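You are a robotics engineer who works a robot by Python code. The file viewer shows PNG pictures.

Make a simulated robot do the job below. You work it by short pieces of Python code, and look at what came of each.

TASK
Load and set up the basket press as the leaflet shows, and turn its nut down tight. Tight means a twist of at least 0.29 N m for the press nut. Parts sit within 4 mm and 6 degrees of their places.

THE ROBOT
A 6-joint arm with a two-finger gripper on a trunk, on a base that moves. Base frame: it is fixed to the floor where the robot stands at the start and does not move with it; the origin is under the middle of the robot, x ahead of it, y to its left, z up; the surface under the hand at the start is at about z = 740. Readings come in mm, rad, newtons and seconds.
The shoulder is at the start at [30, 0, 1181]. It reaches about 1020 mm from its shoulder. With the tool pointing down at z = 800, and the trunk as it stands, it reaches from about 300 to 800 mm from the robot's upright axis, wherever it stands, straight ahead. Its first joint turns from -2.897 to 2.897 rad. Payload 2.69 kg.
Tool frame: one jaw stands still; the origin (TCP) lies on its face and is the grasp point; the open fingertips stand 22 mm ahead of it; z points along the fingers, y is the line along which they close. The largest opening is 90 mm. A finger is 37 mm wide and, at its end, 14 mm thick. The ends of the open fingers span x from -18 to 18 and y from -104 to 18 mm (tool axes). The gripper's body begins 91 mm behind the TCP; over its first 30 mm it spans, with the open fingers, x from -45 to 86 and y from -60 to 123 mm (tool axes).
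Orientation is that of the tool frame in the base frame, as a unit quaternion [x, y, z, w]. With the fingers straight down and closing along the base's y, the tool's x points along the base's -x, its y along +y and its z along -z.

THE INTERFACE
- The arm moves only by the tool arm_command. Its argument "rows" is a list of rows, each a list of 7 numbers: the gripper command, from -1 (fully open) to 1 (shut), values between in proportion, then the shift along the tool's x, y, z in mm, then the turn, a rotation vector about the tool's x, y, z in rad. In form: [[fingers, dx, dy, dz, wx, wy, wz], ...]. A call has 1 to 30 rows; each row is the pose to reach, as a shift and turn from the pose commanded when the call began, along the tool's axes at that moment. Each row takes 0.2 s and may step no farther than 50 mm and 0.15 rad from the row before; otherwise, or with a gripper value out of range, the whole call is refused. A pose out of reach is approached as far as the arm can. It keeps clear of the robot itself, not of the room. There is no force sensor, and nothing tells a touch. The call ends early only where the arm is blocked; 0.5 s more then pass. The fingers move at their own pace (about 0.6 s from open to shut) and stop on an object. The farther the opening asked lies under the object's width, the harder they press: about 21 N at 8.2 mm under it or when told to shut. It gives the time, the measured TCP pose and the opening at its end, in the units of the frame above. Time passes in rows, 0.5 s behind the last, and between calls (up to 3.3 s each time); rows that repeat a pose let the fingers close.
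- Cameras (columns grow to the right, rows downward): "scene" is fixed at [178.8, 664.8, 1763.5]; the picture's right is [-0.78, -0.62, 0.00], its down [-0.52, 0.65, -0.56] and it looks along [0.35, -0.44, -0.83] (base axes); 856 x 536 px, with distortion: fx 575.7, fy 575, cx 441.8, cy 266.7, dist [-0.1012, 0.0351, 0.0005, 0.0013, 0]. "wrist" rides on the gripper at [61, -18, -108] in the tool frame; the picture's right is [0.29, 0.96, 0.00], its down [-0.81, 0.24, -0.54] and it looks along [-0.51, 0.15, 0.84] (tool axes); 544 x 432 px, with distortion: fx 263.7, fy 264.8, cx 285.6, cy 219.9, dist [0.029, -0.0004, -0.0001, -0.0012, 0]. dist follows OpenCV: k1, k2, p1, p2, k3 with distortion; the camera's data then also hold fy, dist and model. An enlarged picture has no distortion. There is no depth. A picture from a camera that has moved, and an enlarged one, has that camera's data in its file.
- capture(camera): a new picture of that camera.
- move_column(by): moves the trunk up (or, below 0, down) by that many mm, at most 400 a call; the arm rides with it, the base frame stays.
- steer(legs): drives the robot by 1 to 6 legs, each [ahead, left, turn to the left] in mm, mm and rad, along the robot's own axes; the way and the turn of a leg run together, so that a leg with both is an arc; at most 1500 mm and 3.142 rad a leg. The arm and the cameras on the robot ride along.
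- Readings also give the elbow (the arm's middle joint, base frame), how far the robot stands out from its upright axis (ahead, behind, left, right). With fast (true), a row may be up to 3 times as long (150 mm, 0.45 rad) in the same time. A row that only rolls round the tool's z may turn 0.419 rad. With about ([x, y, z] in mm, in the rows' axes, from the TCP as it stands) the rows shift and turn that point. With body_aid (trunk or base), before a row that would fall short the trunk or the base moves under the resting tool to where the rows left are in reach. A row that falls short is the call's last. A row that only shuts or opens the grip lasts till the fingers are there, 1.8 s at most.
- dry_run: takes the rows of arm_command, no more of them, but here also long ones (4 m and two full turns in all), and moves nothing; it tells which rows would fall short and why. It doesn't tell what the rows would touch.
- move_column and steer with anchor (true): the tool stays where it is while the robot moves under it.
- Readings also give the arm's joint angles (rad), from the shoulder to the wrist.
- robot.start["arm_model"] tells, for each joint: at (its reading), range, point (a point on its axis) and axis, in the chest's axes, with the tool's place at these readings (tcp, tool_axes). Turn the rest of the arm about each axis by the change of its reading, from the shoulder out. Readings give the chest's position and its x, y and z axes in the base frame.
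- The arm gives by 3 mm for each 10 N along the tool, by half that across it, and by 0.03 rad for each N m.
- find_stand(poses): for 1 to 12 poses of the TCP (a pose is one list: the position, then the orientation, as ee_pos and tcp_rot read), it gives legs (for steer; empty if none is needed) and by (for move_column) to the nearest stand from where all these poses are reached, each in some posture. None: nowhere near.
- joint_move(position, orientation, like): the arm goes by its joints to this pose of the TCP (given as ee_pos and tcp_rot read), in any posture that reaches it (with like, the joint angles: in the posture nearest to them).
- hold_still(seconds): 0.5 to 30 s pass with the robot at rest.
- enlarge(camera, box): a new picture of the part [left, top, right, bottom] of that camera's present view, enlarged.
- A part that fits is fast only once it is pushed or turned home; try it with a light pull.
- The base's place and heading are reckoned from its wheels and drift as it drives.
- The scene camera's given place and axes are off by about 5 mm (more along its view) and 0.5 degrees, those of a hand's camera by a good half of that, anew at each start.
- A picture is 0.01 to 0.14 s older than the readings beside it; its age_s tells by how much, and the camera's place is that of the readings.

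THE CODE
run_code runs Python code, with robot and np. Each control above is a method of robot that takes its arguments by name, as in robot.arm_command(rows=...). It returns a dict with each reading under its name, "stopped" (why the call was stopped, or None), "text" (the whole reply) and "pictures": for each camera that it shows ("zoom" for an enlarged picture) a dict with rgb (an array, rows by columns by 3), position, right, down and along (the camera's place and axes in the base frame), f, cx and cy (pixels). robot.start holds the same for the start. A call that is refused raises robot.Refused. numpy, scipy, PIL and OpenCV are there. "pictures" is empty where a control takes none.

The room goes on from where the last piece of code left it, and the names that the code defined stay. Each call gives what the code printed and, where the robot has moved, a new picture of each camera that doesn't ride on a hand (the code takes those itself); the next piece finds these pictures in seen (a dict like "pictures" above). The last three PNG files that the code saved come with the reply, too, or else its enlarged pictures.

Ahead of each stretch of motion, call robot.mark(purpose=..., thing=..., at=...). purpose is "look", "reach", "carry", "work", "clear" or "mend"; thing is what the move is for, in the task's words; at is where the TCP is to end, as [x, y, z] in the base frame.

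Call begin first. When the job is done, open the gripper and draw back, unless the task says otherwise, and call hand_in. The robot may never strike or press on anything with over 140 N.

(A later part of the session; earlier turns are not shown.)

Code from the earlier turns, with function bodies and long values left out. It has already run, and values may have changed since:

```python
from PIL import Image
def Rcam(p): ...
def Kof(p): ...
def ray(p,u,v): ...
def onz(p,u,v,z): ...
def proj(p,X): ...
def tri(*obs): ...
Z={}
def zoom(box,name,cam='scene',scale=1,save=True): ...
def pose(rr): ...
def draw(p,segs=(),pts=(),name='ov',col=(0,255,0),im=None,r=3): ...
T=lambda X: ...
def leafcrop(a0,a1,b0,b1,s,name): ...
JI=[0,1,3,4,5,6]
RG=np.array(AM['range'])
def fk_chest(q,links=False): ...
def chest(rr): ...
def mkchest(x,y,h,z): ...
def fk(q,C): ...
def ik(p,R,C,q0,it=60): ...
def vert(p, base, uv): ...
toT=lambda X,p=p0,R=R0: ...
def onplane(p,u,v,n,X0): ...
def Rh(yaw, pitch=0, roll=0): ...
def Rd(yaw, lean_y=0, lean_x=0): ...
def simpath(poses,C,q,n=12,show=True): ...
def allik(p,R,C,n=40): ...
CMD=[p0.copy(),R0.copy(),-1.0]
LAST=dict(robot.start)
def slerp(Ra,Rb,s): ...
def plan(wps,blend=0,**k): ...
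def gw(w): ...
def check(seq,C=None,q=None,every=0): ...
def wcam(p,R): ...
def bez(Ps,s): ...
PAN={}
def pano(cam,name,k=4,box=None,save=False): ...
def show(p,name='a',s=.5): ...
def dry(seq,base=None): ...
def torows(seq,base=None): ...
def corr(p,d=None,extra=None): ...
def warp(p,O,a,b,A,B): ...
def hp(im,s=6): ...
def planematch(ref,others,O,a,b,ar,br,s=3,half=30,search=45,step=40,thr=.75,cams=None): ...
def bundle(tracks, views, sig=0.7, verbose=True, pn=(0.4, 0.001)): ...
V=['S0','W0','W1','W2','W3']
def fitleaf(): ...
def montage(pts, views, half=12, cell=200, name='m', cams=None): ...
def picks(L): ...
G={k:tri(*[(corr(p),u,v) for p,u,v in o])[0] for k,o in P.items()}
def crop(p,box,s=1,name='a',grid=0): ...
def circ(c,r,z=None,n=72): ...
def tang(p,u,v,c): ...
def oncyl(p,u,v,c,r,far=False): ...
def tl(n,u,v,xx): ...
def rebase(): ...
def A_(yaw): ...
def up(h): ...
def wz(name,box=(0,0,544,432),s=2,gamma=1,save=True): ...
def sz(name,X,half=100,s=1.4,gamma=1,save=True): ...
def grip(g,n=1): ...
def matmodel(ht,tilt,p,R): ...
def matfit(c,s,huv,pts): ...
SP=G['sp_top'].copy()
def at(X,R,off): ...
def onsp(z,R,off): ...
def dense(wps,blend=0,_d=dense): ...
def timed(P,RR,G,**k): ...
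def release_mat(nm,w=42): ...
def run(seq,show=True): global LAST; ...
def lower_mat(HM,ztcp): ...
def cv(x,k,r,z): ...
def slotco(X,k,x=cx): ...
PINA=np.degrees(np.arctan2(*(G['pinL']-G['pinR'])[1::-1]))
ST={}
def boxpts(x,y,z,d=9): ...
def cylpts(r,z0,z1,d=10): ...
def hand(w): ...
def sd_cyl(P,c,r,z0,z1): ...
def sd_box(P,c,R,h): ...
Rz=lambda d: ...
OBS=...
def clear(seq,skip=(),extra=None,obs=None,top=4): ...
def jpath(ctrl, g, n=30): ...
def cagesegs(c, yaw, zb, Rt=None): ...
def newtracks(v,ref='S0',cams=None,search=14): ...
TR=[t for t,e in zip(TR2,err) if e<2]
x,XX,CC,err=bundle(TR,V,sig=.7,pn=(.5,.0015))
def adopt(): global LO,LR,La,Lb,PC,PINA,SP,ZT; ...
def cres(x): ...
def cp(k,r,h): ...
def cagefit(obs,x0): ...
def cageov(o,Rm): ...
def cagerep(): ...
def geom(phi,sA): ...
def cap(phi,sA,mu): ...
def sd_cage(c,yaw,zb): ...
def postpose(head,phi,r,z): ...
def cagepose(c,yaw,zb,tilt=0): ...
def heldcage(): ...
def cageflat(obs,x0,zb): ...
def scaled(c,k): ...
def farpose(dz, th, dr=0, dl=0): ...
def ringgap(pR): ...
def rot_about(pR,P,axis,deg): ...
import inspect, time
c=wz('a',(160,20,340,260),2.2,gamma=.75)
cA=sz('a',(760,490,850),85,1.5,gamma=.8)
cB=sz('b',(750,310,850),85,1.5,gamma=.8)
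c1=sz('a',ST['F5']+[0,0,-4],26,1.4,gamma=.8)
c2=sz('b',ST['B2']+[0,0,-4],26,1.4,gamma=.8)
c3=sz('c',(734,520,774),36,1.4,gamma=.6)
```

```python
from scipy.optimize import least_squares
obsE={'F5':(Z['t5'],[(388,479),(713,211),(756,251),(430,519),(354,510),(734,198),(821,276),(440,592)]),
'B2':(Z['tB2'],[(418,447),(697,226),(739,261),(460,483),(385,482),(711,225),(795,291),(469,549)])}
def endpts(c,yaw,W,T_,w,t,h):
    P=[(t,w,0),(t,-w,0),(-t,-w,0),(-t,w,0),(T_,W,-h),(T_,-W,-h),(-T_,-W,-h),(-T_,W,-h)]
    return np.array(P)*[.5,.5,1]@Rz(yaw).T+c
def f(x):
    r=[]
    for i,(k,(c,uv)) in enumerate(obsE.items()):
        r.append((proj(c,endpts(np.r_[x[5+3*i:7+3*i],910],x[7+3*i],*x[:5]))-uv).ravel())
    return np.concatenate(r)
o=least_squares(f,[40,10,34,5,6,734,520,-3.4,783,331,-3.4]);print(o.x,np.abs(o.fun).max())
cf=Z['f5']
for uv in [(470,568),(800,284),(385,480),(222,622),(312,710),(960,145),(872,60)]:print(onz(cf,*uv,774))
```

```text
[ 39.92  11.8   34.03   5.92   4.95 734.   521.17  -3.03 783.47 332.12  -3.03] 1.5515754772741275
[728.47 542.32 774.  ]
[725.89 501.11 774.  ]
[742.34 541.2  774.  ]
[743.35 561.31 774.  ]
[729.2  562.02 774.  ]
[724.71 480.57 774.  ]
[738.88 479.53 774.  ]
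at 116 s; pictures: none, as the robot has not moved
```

```python
print(RG[JI], LAST['chest position'], LAST['trunk travel left (down, up)'], LAST['stands out'])
SL=[(PINA+18+36*k)%360 for k in range(10)]
SL=sorted(SL,key=lambda a:(a-240)%360);print(np.round(SL,1))
def qguess(p,R,C):
    az=np.arctan2(p[1]-C[0][1],p[0]-C[0][0]);hd=np.arctan2(R[1,1],R[0,1]);hb=np.arctan2(C[1][1,0],C[1][0,0])
    q=np.array(LAST['joint angles']);q[JI]=[-(az-hb),.66,1.7,0,.7,(np.pi/2+az-hd+np.pi)%(2*np.pi)-np.pi];return q
zc=LAST['chest position'][2]
def test(x,y,h,dz,show=False):
    C=mkchest(x,y,h,zc+dz);out={}
    tg={'B5':((799,516,905),-3),'B5up':((799,516,1000),-3),'F1':((725,273,905),-3),'nut':((405,-440,775),0),'wash':((485,-350,770),0),'blk':((700,195,770),90)}
    for a in SL:
        tg['s%d'%a]=(np.r_[SP[:2],964]+A_(a)*89,a);tg['h%d'%a]=(np.r_[SP[:2],1150]+A_(a)*89,a)
    for k,(p,hd) in tg.items():
        p=np.array(p,float);R=Rd(hd);q,e=ik(p,R,C,qguess(p,R,C));out[k]=(q[JI],e)
        if show:print(k,q[JI],round(e,4))
    Q=np.array([v[0] for v in out.values()]);print((x,y,h,dz),'fail',[k for k,v in out.items() if v[1]>1e-3],'min',Q.min(0),'max',Q.max(0))
test(60,250,0,0,True)
for c in [(30,250,0,0),(60,280,0,0),(80,250,0,0),(80,280,0,0),(60,280,0,60),(60,280,0,-60)]:test(*c)
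```

```text
[[-2.86  2.86]
 [-1.47  2.06]
 [ 0.03  2.57]
 [-2.86  2.86]
 [-2.01  2.01]
 [-3.    3.  ]] [4.3, 0.5, 1180.4] [-250.0, 290.0] [569.0, 270.0, 280.0, 270.0]
[248.7 284.7 320.7 356.7  32.7  68.7 104.7 140.7 176.7 212.7]
B5 [-0.36  1.28  0.72 -0.    1.15  1.99] 0.0
B5up [-0.36  1.16  0.71 -0.    1.28  1.99] 0.0
F1 [-0.04  0.94  1.45 -0.    0.75  1.66] 0.0
nut [ 1.14  1.54  0.51 -0.    1.08  0.43] 0.0
wash [ 0.99  1.38  0.9  -0.    0.86  0.58] 0.0
blk [ 0.09  1.15  1.46 -0.    0.53 -0.09] 0.0
s248 [ 0.64  0.55  2.06 -0.    0.53  2.87] 0.0
h248 [ 0.64  0.24  1.92 -0.    0.98  2.87] 0.0
s284 [ 0.58  0.62  1.91 -0.    0.61  2.3 ] 0.0
h284 [ 0.58  0.35  1.77 -0.    1.02  2.3 ] 0.0
s320 [ 0.49  0.66  1.83 -0.    0.65  1.76] 0.0001
h320 [ 0.49  0.4   1.69 -0.    1.05  1.76] 0.0
s356 [ 0.39  0.66  1.84 -0.    0.64  1.24] 0.0001
h356 [ 0.39  0.39  1.7  -0.    1.05  1.24] 0.0
s32 [ 0.3   0.61  1.95 -0.    0.59  0.7 ] 0.0
h32 [ 0.3   0.32  1.81 -0.    1.01  0.7 ] 0.0
s68 [ 0.26  0.53  2.11 -0.    0.5   0.11] 0.0
h68 [ 0.26  0.21  1.97 -0.    0.96  0.11] 0.0
s104 [ 0.28  0.45  2.27 -0.    0.41 -0.54] 0.0
h104 [ 0.28  0.09  2.12 -0.    0.93 -0.54] 0.0
s140 [ 0.4   0.41  2.37 -0.    0.36 -1.28] 0.0
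h140 [ 0.4   0.02  2.21 -0.    0.91 -1.28] 0.0
s176 [ 0.55  0.41  2.36 -0.    0.37 -2.06] 0.0
h176 [ 0.55  0.03  2.2  -0.    0.91 -2.06] 0.0
s212 [ 0.64  0.47  2.23 -0.    0.44 -2.78] 0.0
h212 [ 0.64  0.12  2.09 -0.    0.93 -2.78] 0.0001
(60, 250, 0, 0) fail [] min [-0.36  0.02  0.51 -0.    0.36 -2.78] max [ 1.14  1.54  2.37 -0.    1.28  2.87]
(30, 250, 0, 0) fail ['B5', 'B5up', 'nut'] min [-0.35  0.08  0.07 -0.    0.41 -2.74] max [ 1.11  1.62  2.29 -0.    1.6   2.9 ]
(60, 280, 0, 0) fail ['nut'] min [-0.32  0.05  0.13 -0.    0.38 -2.84] max [ 1.16  1.72  2.34 -0.    1.29  2.82]
(80, 250, 0, 0) fail [] min [-0.37 -0.03  0.62 -0.    0.33 -2.81] max [ 1.17  1.49  2.43 -0.    1.19  2.84]
(80, 280, 0, 0) fail ['nut'] min [-0.33  0.    0.19 -0.    0.35 -2.87] max [ 1.18  1.69  2.39 -0.    1.26  2.79]
(60, 280, 0, 60) fail ['nut'] min [-0.32  0.14  0.18 -0.    0.23 -2.84] max [ 1.16  1.77  2.33 -0.    1.19  2.82]
(60, 280, 0, -60) fail ['nut'] min [-0.32 -0.03  0.03 -0.    0.55 -2.84] max [ 1.16  1.75  2.31 -0.    1.47  2.82]
at 116 s; pictures: none, as the robot has not moved
```

```python
c=wz('c',(0,0,250,200),2.2,gamma=.8,save=False)
pts=[(275,560),(290,520),(330,494),(370,486),(420,493),(480,527),(530,580),(562,640),(574,700)]
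for z_ in (897,899,901):
    P=np.array([onz(c,*uv,z_) for uv in pts])[:,:2]
    o=least_squares(lambda x:np.linalg.norm(P-x[:2],axis=1)-x[2],[497,50,15]);print(z_,o.x[:2]-SP[:2],o.x[2],np.abs(o.fun).max())
print([tang(c,*uv,SP) for uv in [(100,650),(300,580),(460,528),(230,868),(400,785),(565,703)]])
draw(c,[circ(np.r_[SP[:2],900],r_) for r_ in(11,14.7,68)]+cagesegs(SP,PINA,801.3),name='a')
```

```text
897 [ 2.32 -4.5 ] 15.253785513008015 0.4066445442545632
899 [ 1.51 -3.23] 15.040563812357576 0.40096054391524305
901 [ 0.7  -1.95] 14.827342114707482 0.39527654753151964
[(8.2, 937.2), (8.8, 914.2), (9.0, 888.8), (9.4, 941.9), (10.1, 920.7), (11.0, 891.6)]
at 116 s; pictures: a.png
```

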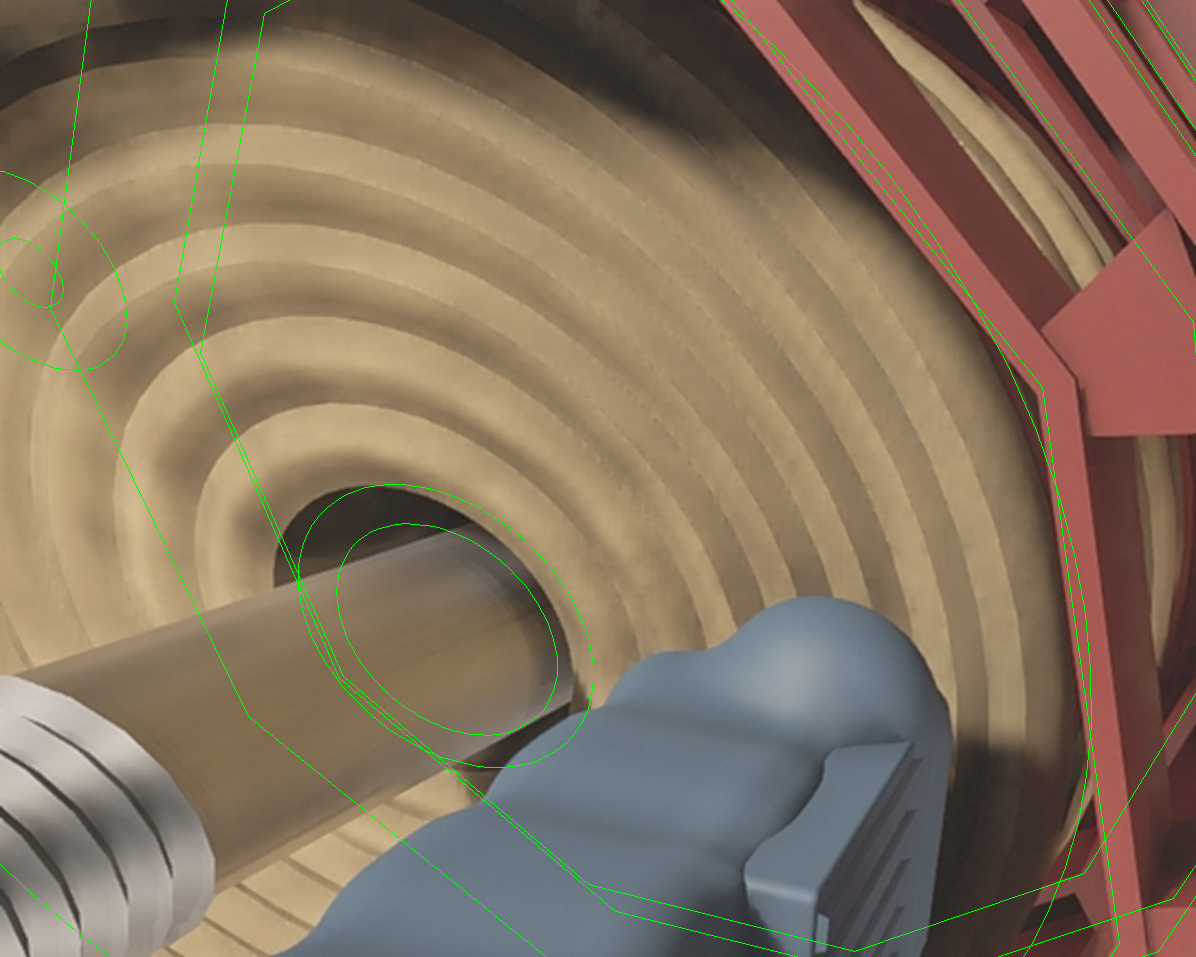

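```python
OBS['cage']=sd_cage(SP,PINA,801.3)
rebase()
seq=plan([(CMD[0]+up(45),CMD[1],CMD[2]),(np.array([506,160,1110.]),Rd(PINA),gw(26))],blend=20)
check(seq);clear(seq)
robot.mark(purpose='clear',thing='cage',at=[506,160,1110])
rr=run(seq)
```

```text
n 7 ik err 0.0000 max dq [0.   0.07 0.03 0.   0.09 0.  ] qmin [-0.32  0.36  1.87 -0.01  0.54  0.38] qmax [-0.31  0.65  1.97  0.    0.91  0.38] end [-0.32  0.36  1.87  0.    0.91  0.38]
clearance [(('fix', 'cage'), 2.6, 0), (('jaw', 'cage'), 14.4, 0), (('jaw', 'mats'), 15.2, 0), (('jaw', 'spindle'), 23.3, 0)]
t 118.1 n 7 pos [ 504.1  159.5 1112.3] err [-1.9 -0.5  2.3] [ 4. -0.  5.] cum [-2.94  0.44  1.64] [3. 2. 6.] grip 26.5 q [-0.32  0.35  1.88  0.01  0.91  0.37]
at 118 s; pictures: scene
```

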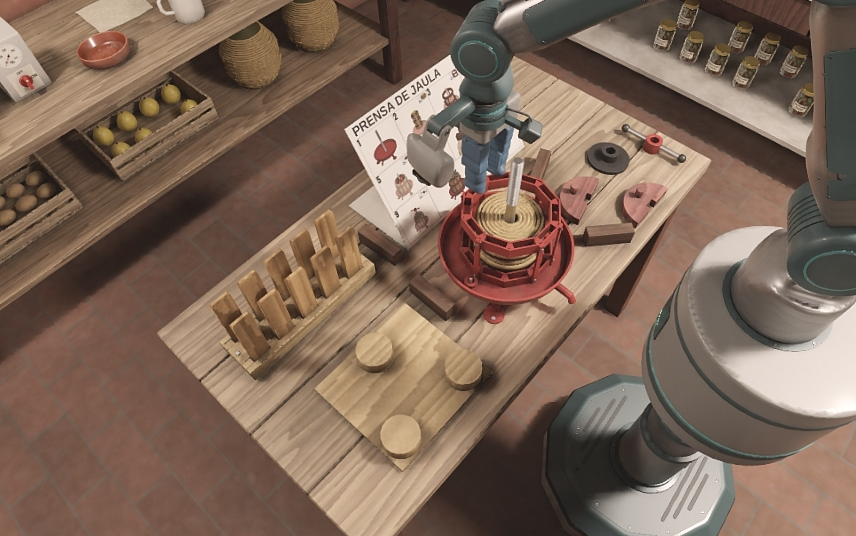

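```python
t0=time.time()
p=pano('wrist','W5',k=4);print(time.time()-t0,p['rgb'].shape)
show(p,'a',.55)
c=sz('s5',np.r_[SP[:2],870],105,1.5,gamma=.8,save=False)
draw(c,cagesegs(SP,PINA,801.3)+[circ(np.r_[SP[:2],900.5],r_) for r_ in(14.7,65)],name='b')
Image.fromarray(c['rgb']).save('c.png')
```

```text
37.39467787742615 (1704, 2129, 3)
at 118 s; pictures: a.png, b.png, c.png
```

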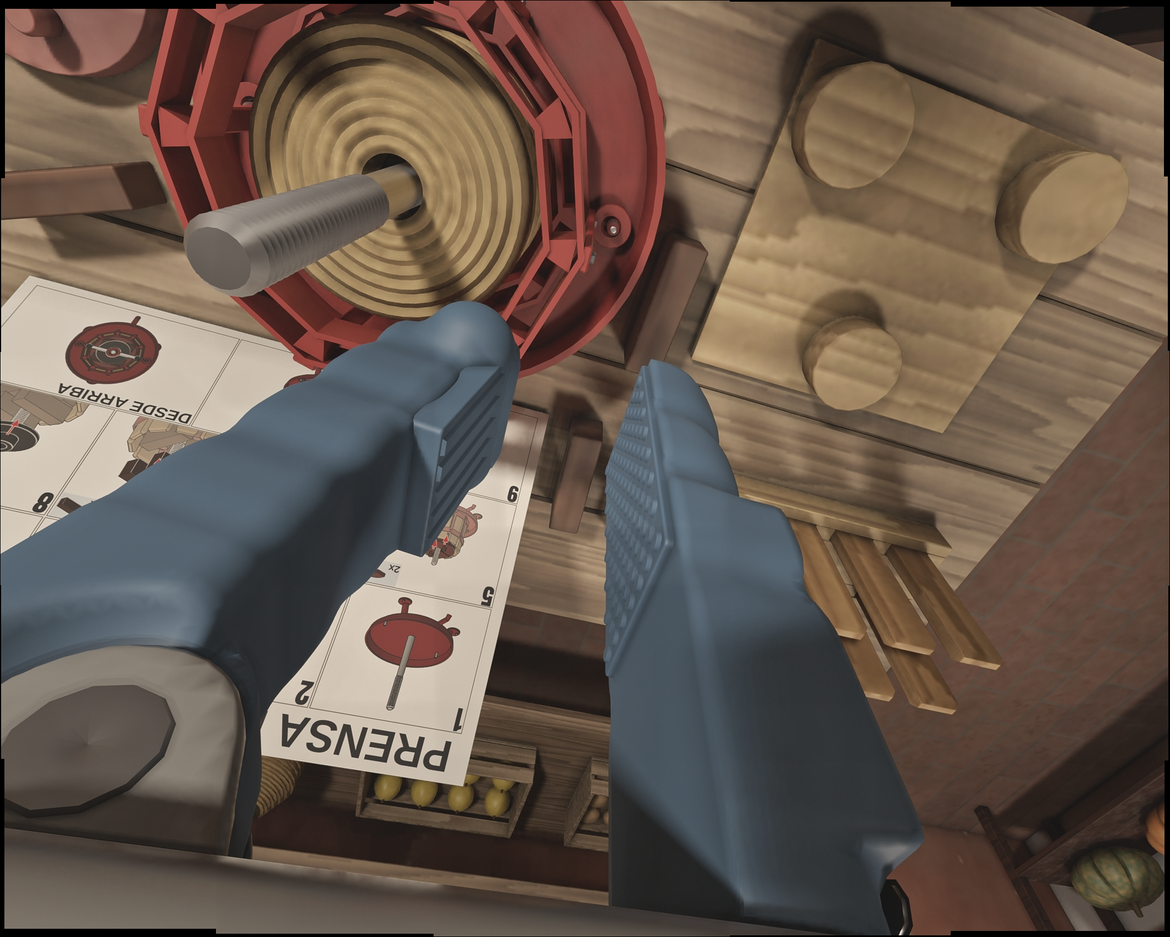

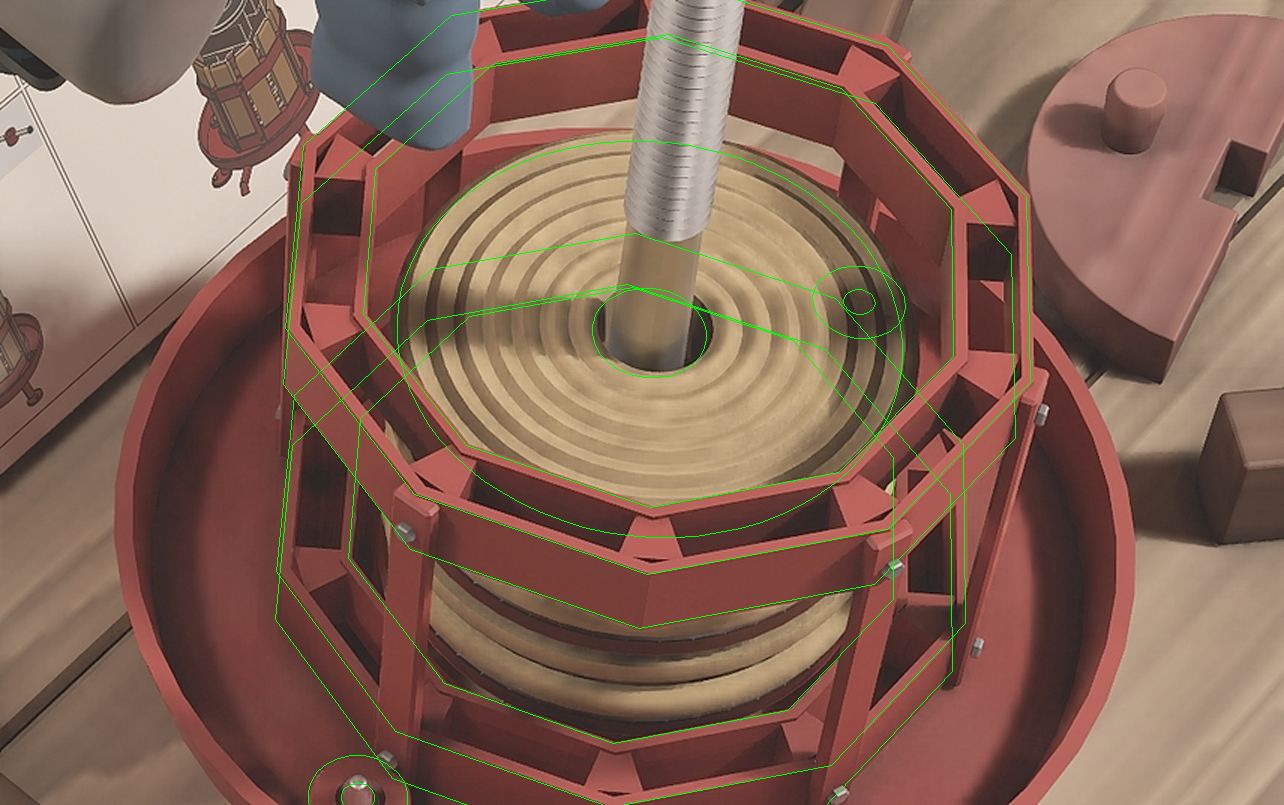

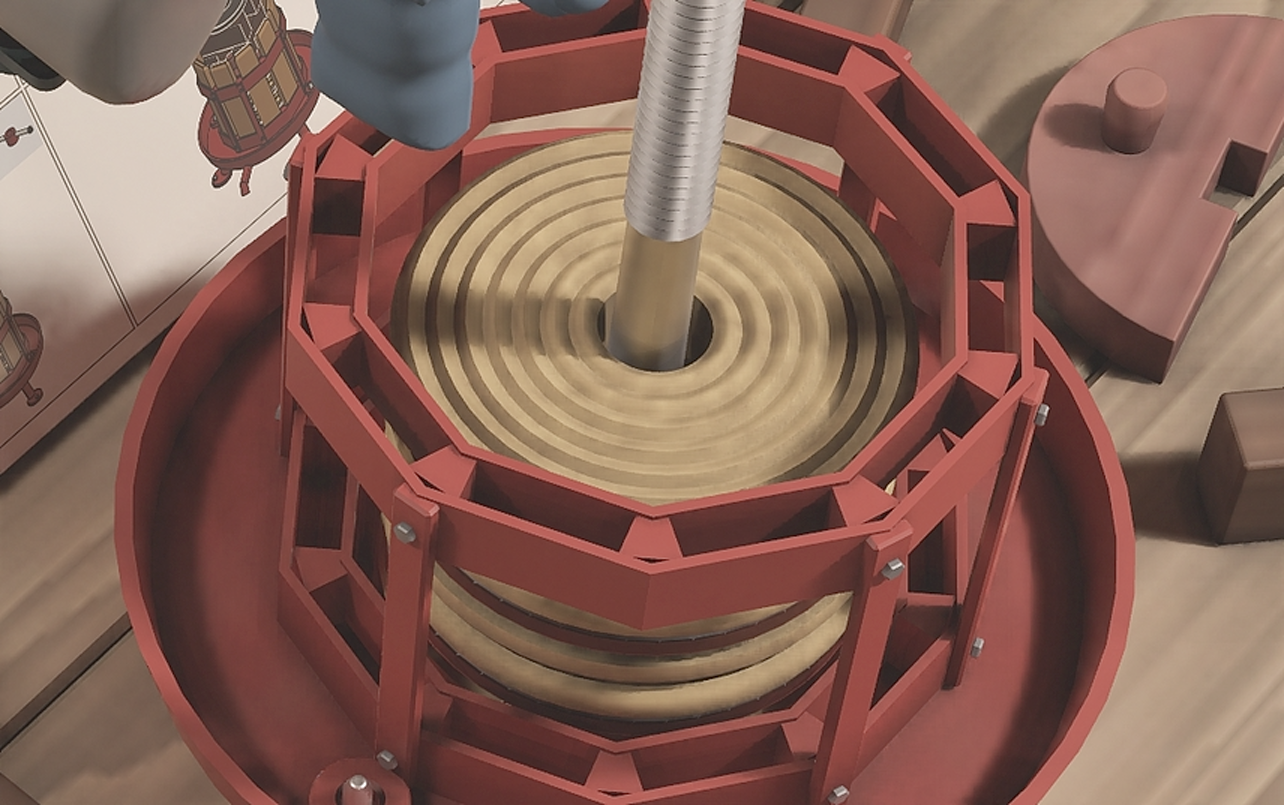

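```python
c=wz('a',(70,10,160,82),2,gamma=.6,save=False);draw(c,[circ(np.r_[G['pinR'][:2],809],r_) for r_ in (4.5,13.3)],[G['pinR']],name='a')
c=sz('s6',np.r_[SP[:2]+A_(125)[:2]*65,835],55,1.5,gamma=.7,save=False);Z['mats']=c
Image.fromarray(c['rgb']).save('b.png')
draw(c,[circ(np.r_[SP[:2],801.5+33*k+h],68) for k in range(3) for h in(8,25)],name='c')
```

```text
at 118 s; pictures: a.png, b.png, c.png
```

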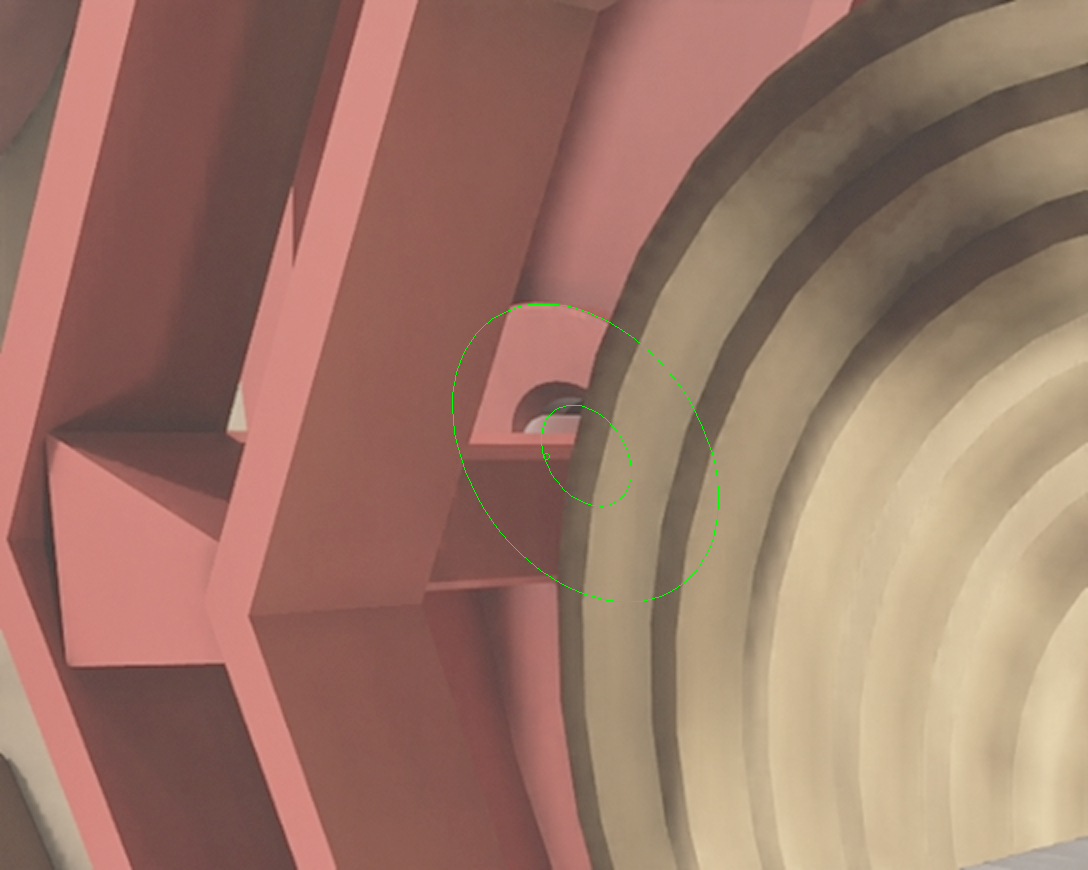

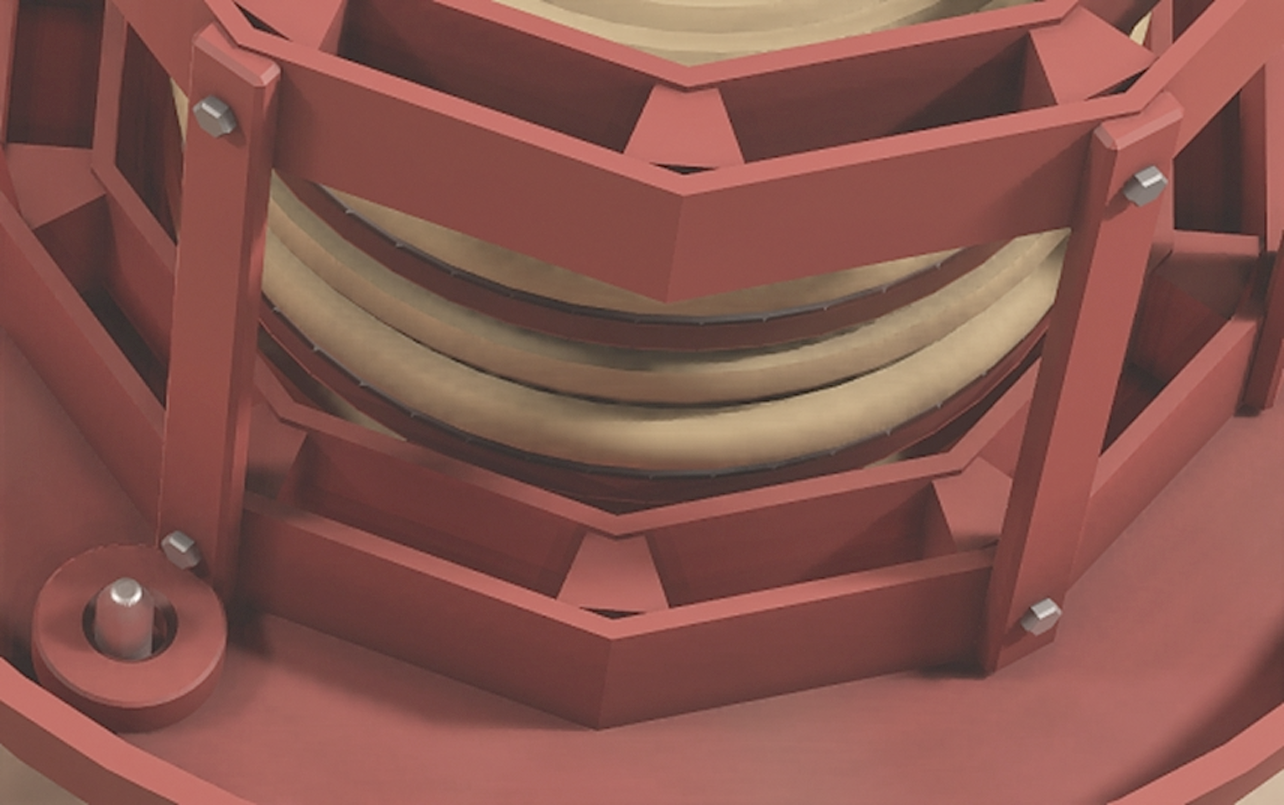

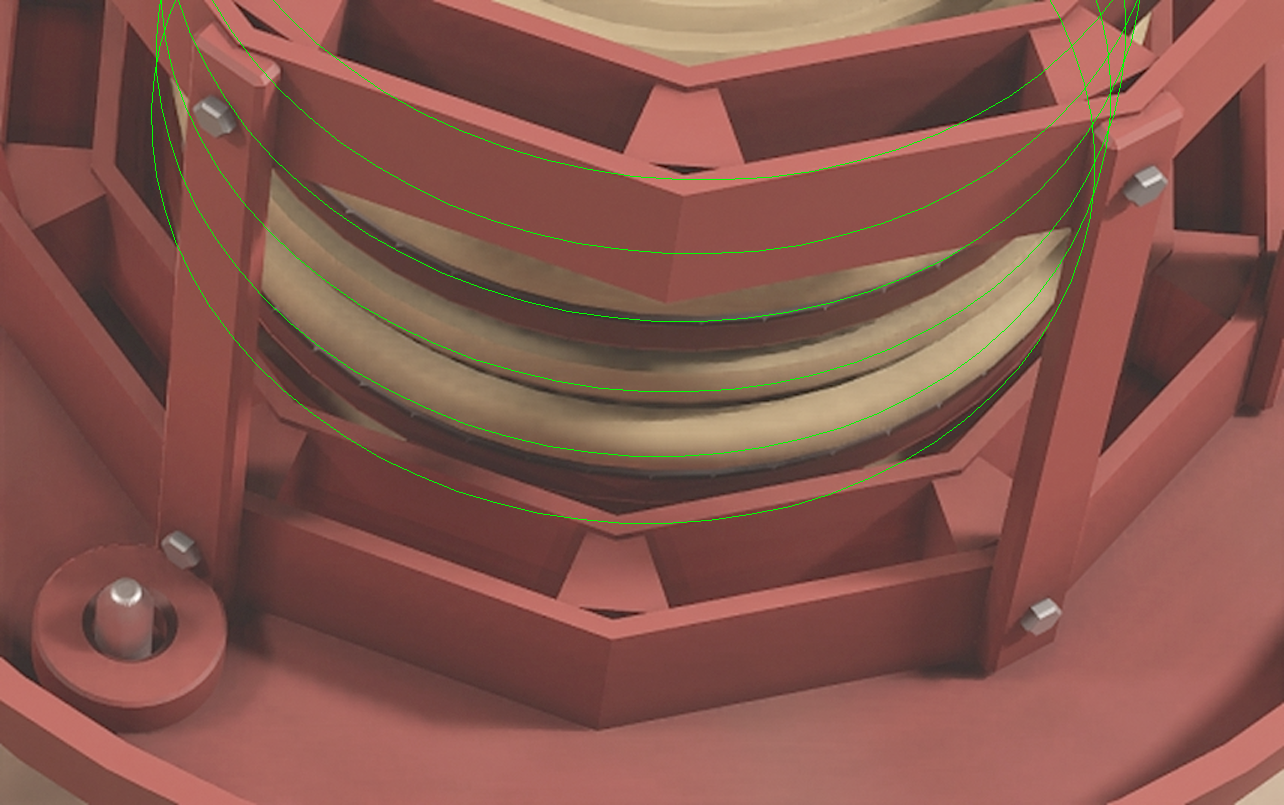

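```python
c0=corr(PAN['S0']);u,v=proj(c0,G['matC']-[0,0,15])[0]
q=crop(c0,(u-260,v-200,u+260,v+220),2.4,'a');Z['m0']=q
draw(q,[circ(G['matC']-[0,0,h],68) for h in(8,16,25)],name='b')
print(G['matC'],CC['S0']['position'],c0['position'])
```

```text
[420.81 474.06 812.41] [ 168.78  669.03 1768.79] [ 168.78  669.03 1768.79]
at 118 s; pictures: a.png, b.png
```

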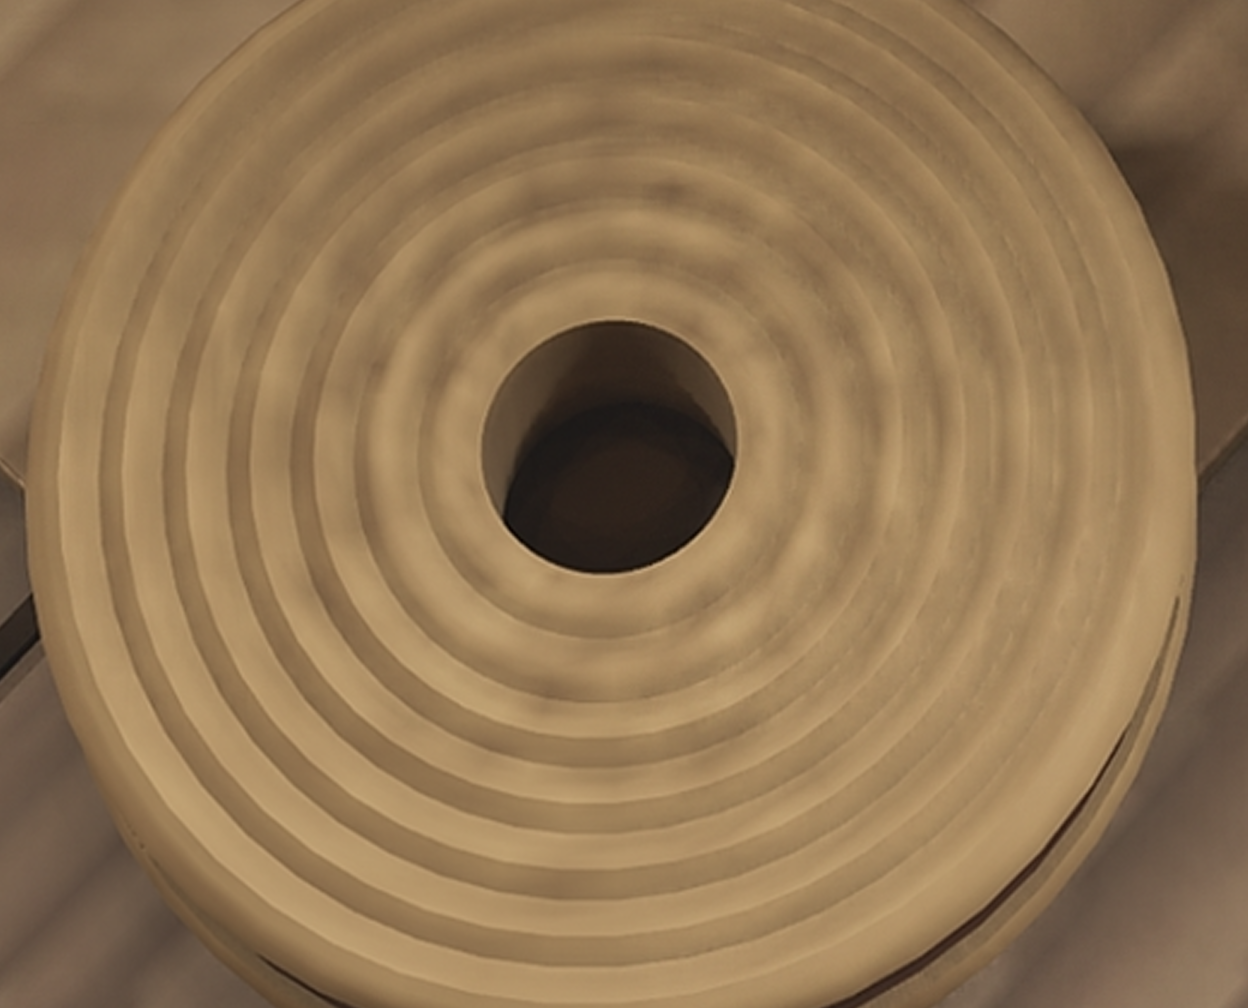

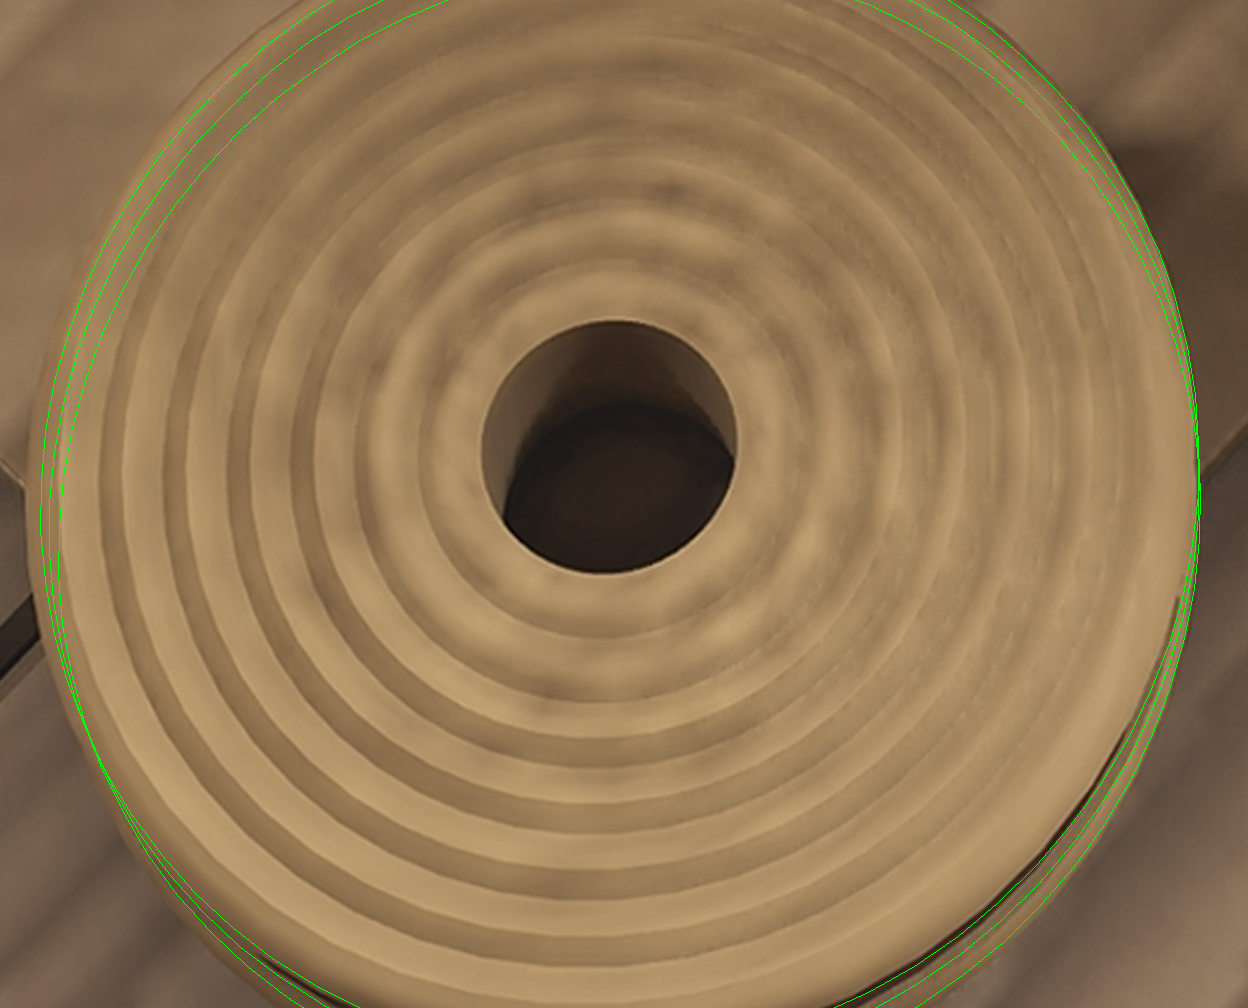

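```python
c=Z['mats']
m2=[(349,211),(400,244),(453,272),(512,294),(575,310),(640,320),(702,322),(765,318),(826,307),(885,288),(939,264)]
m1=[(272,308),(317,348),(362,383),(414,413),None,None,None,(651,476),(714,476),(775,468),(833,453),(888,433),(938,407),(984,375)]
for nm,m,z_ in(('m1',m1,801.5+19.5),('m2',m2,801.5+32.6+19.5)):
    for dz in(-1,0,1):
        ii=[i for i,a in enumerate(m) if a];P=np.array([onz(c,*m[i],z_+dz) for i in ii])[:,:2]
        o=least_squares(lambda x:(x[:2]+x[2]*np.c_[np.cos(x[3]+np.radians(7.5)*np.array(ii)),np.sin(x[3]+np.radians(7.5)*np.array(ii))]-P).ravel(),[497,50,68,1.2])
        print(nm,dz,o.x[:2]-SP[:2],np.linalg.norm(o.x[:2]-SP[:2]).round(2),o.x[2].round(2),np.abs(o.fun).max().round(2))
cw=corr(PAN['W5'])
q=crop(cw,(780,0,1130,620),2,'a');Z['w5m']=q
q=crop(c,(500,200,900,560),3,'b')
```

```text
m1 -1 [-2.47 -0.83] 2.61 66.18 0.38
m1 0 [-2.82 -0.17] 2.82 66.11 0.37
m1 1 [-3.16  0.48] 3.2 66.04 0.37
m2 -1 [ 0.1  -3.68] 3.68 66.25 0.24
m2 0 [-0.26 -3.  ] 3.01 66.18 0.24
m2 1 [-0.62 -2.32] 2.4 66.11 0.24
at 118 s; pictures: a.png, b.png
```

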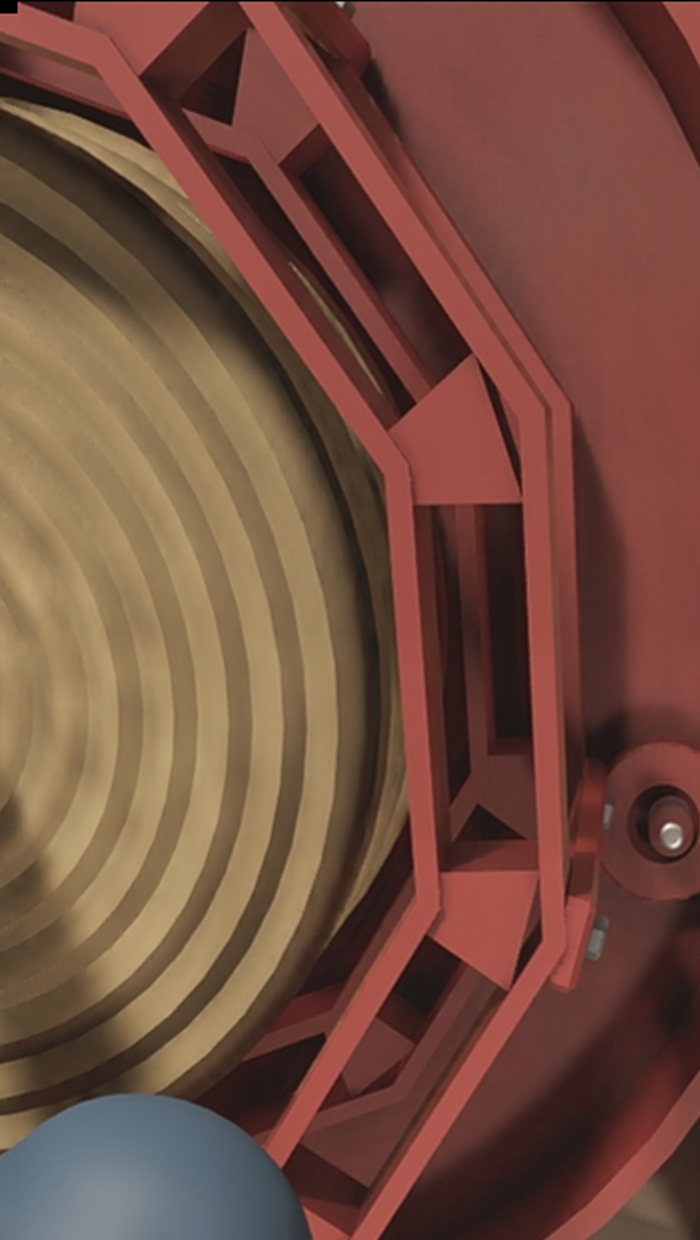

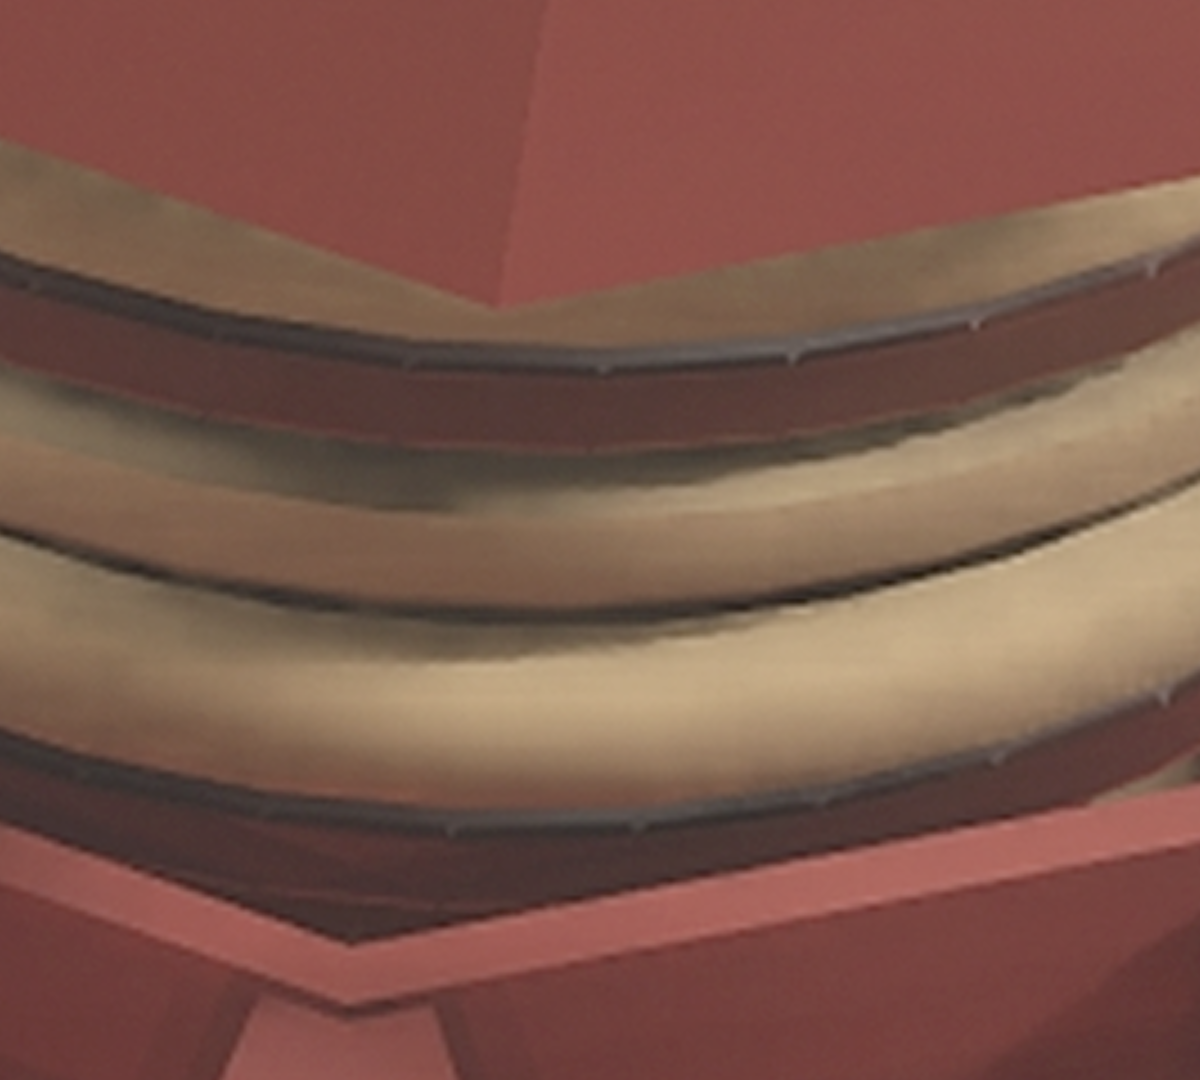

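```python
print(V,len(TR))
n5=newtracks('W5');print(len(n5))
TR5=TR+n5;V5=V+['W5']
x,XX,CC,err=bundle(TR5,V5)
TR=TR5;V=V5
adopt()
```

```text
['S0', 'W0', 'W1', 'W2', 'W3', 'W4'] 506
203
wrist [-2.86 -1.29 -1.77  1.11 -3.55 -1.61] +- [0.43 0.48 1.19 0.65 0.57 0.83]
scene [  5.54   4.72 -10.2    3.2    3.7   -4.79] +- [0.69 0.72 2.04 0.58 0.58 0.77]
table 739.4940903071141 0.8307349157489381
S0 709 med res 0.16 
W0 274 med res 0.15 [-0.29  0.59 -0.09  1.13  0.31  0.29]
W1 130 med res 0.26 [ 0.28 -0.18  0.13 -0.44 -1.77  0.9 ]
W2 209 med res 0.25 [-0.21 -0.49 -0.32 -1.46  1.12  0.07]
W3 49 med res 0.19 [-0.31  0.13 -0.05  0.56  1.32 -0.29]
W4 48 med res 0.17 [ 0.47 -0.04  0.37  0.09 -1.06 -0.04]
W5 203 med res 0.54 [ 0.01 -0.02 -0.07  0.17 -0.06 -1.  ]
leaf rms 0.33944328764696063 233 [ 0.86 -0.05 -0.5 ]
[ 497.33   49.51 1058.65] [497.48  49.44 817.07] 86.73351784558842 739.4940903071141
at 118 s; pictures: none, as the robot has not moved
```

```python
q=crop(CC['W5'],(780,0,1130,620),2,None)
def slotc(P,a,c=None):
    c=SP if c is None else c
    d=np.array(P)-np.r_[c[:2],0];return np.round([d@A_(a),d@A_(a+90),P[2]],1)
for z_ in(929.3,):
    print([slotc(onz(q,*uv,z_),104.73) for uv in[(415,505),(523,503),(440,872),(541,870)]])
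    print([slotc(onz(q,*uv,z_),140.73) for uv in[(390,431),(474,354),(141,76),(226,3)]])
def slotsegs(z_=929.3,r0=76.5,r1=89.3,h=20.6,c=None,dy=0):
    c=SP if c is None else c
    return [np.array([np.r_[c[:2],z_]+A_(a+dy)*r+A_(a+dy+90)*t for r,t in[(r0,-h),(r1,-h),(r1,h),(r0,h),(r0,-h)]]) for a in SL]
q=crop(CC['W5'],(230,0,1160,720),1.4,None);draw(q,slotsegs(),name='a')
c=sz('s5',np.r_[SP[:2],929],80,1.5,gamma=.8,save=False);draw(c,slotsegs(),name='b')
```

```text
[array([ 75.3,  21.2, 929.3]), array([ 88.1,  21.2, 929.3]), array([ 75.3, -19.8, 929.3]), array([ 88.3, -19.8, 929.3])]
[array([ 76. , -19.6, 929.3]), array([ 88.6, -19.7, 929.3]), array([ 75.9,  21.4, 929.3]), array([ 87.5,  20.4, 929.3])]
at 118 s; pictures: a.png, b.png
```

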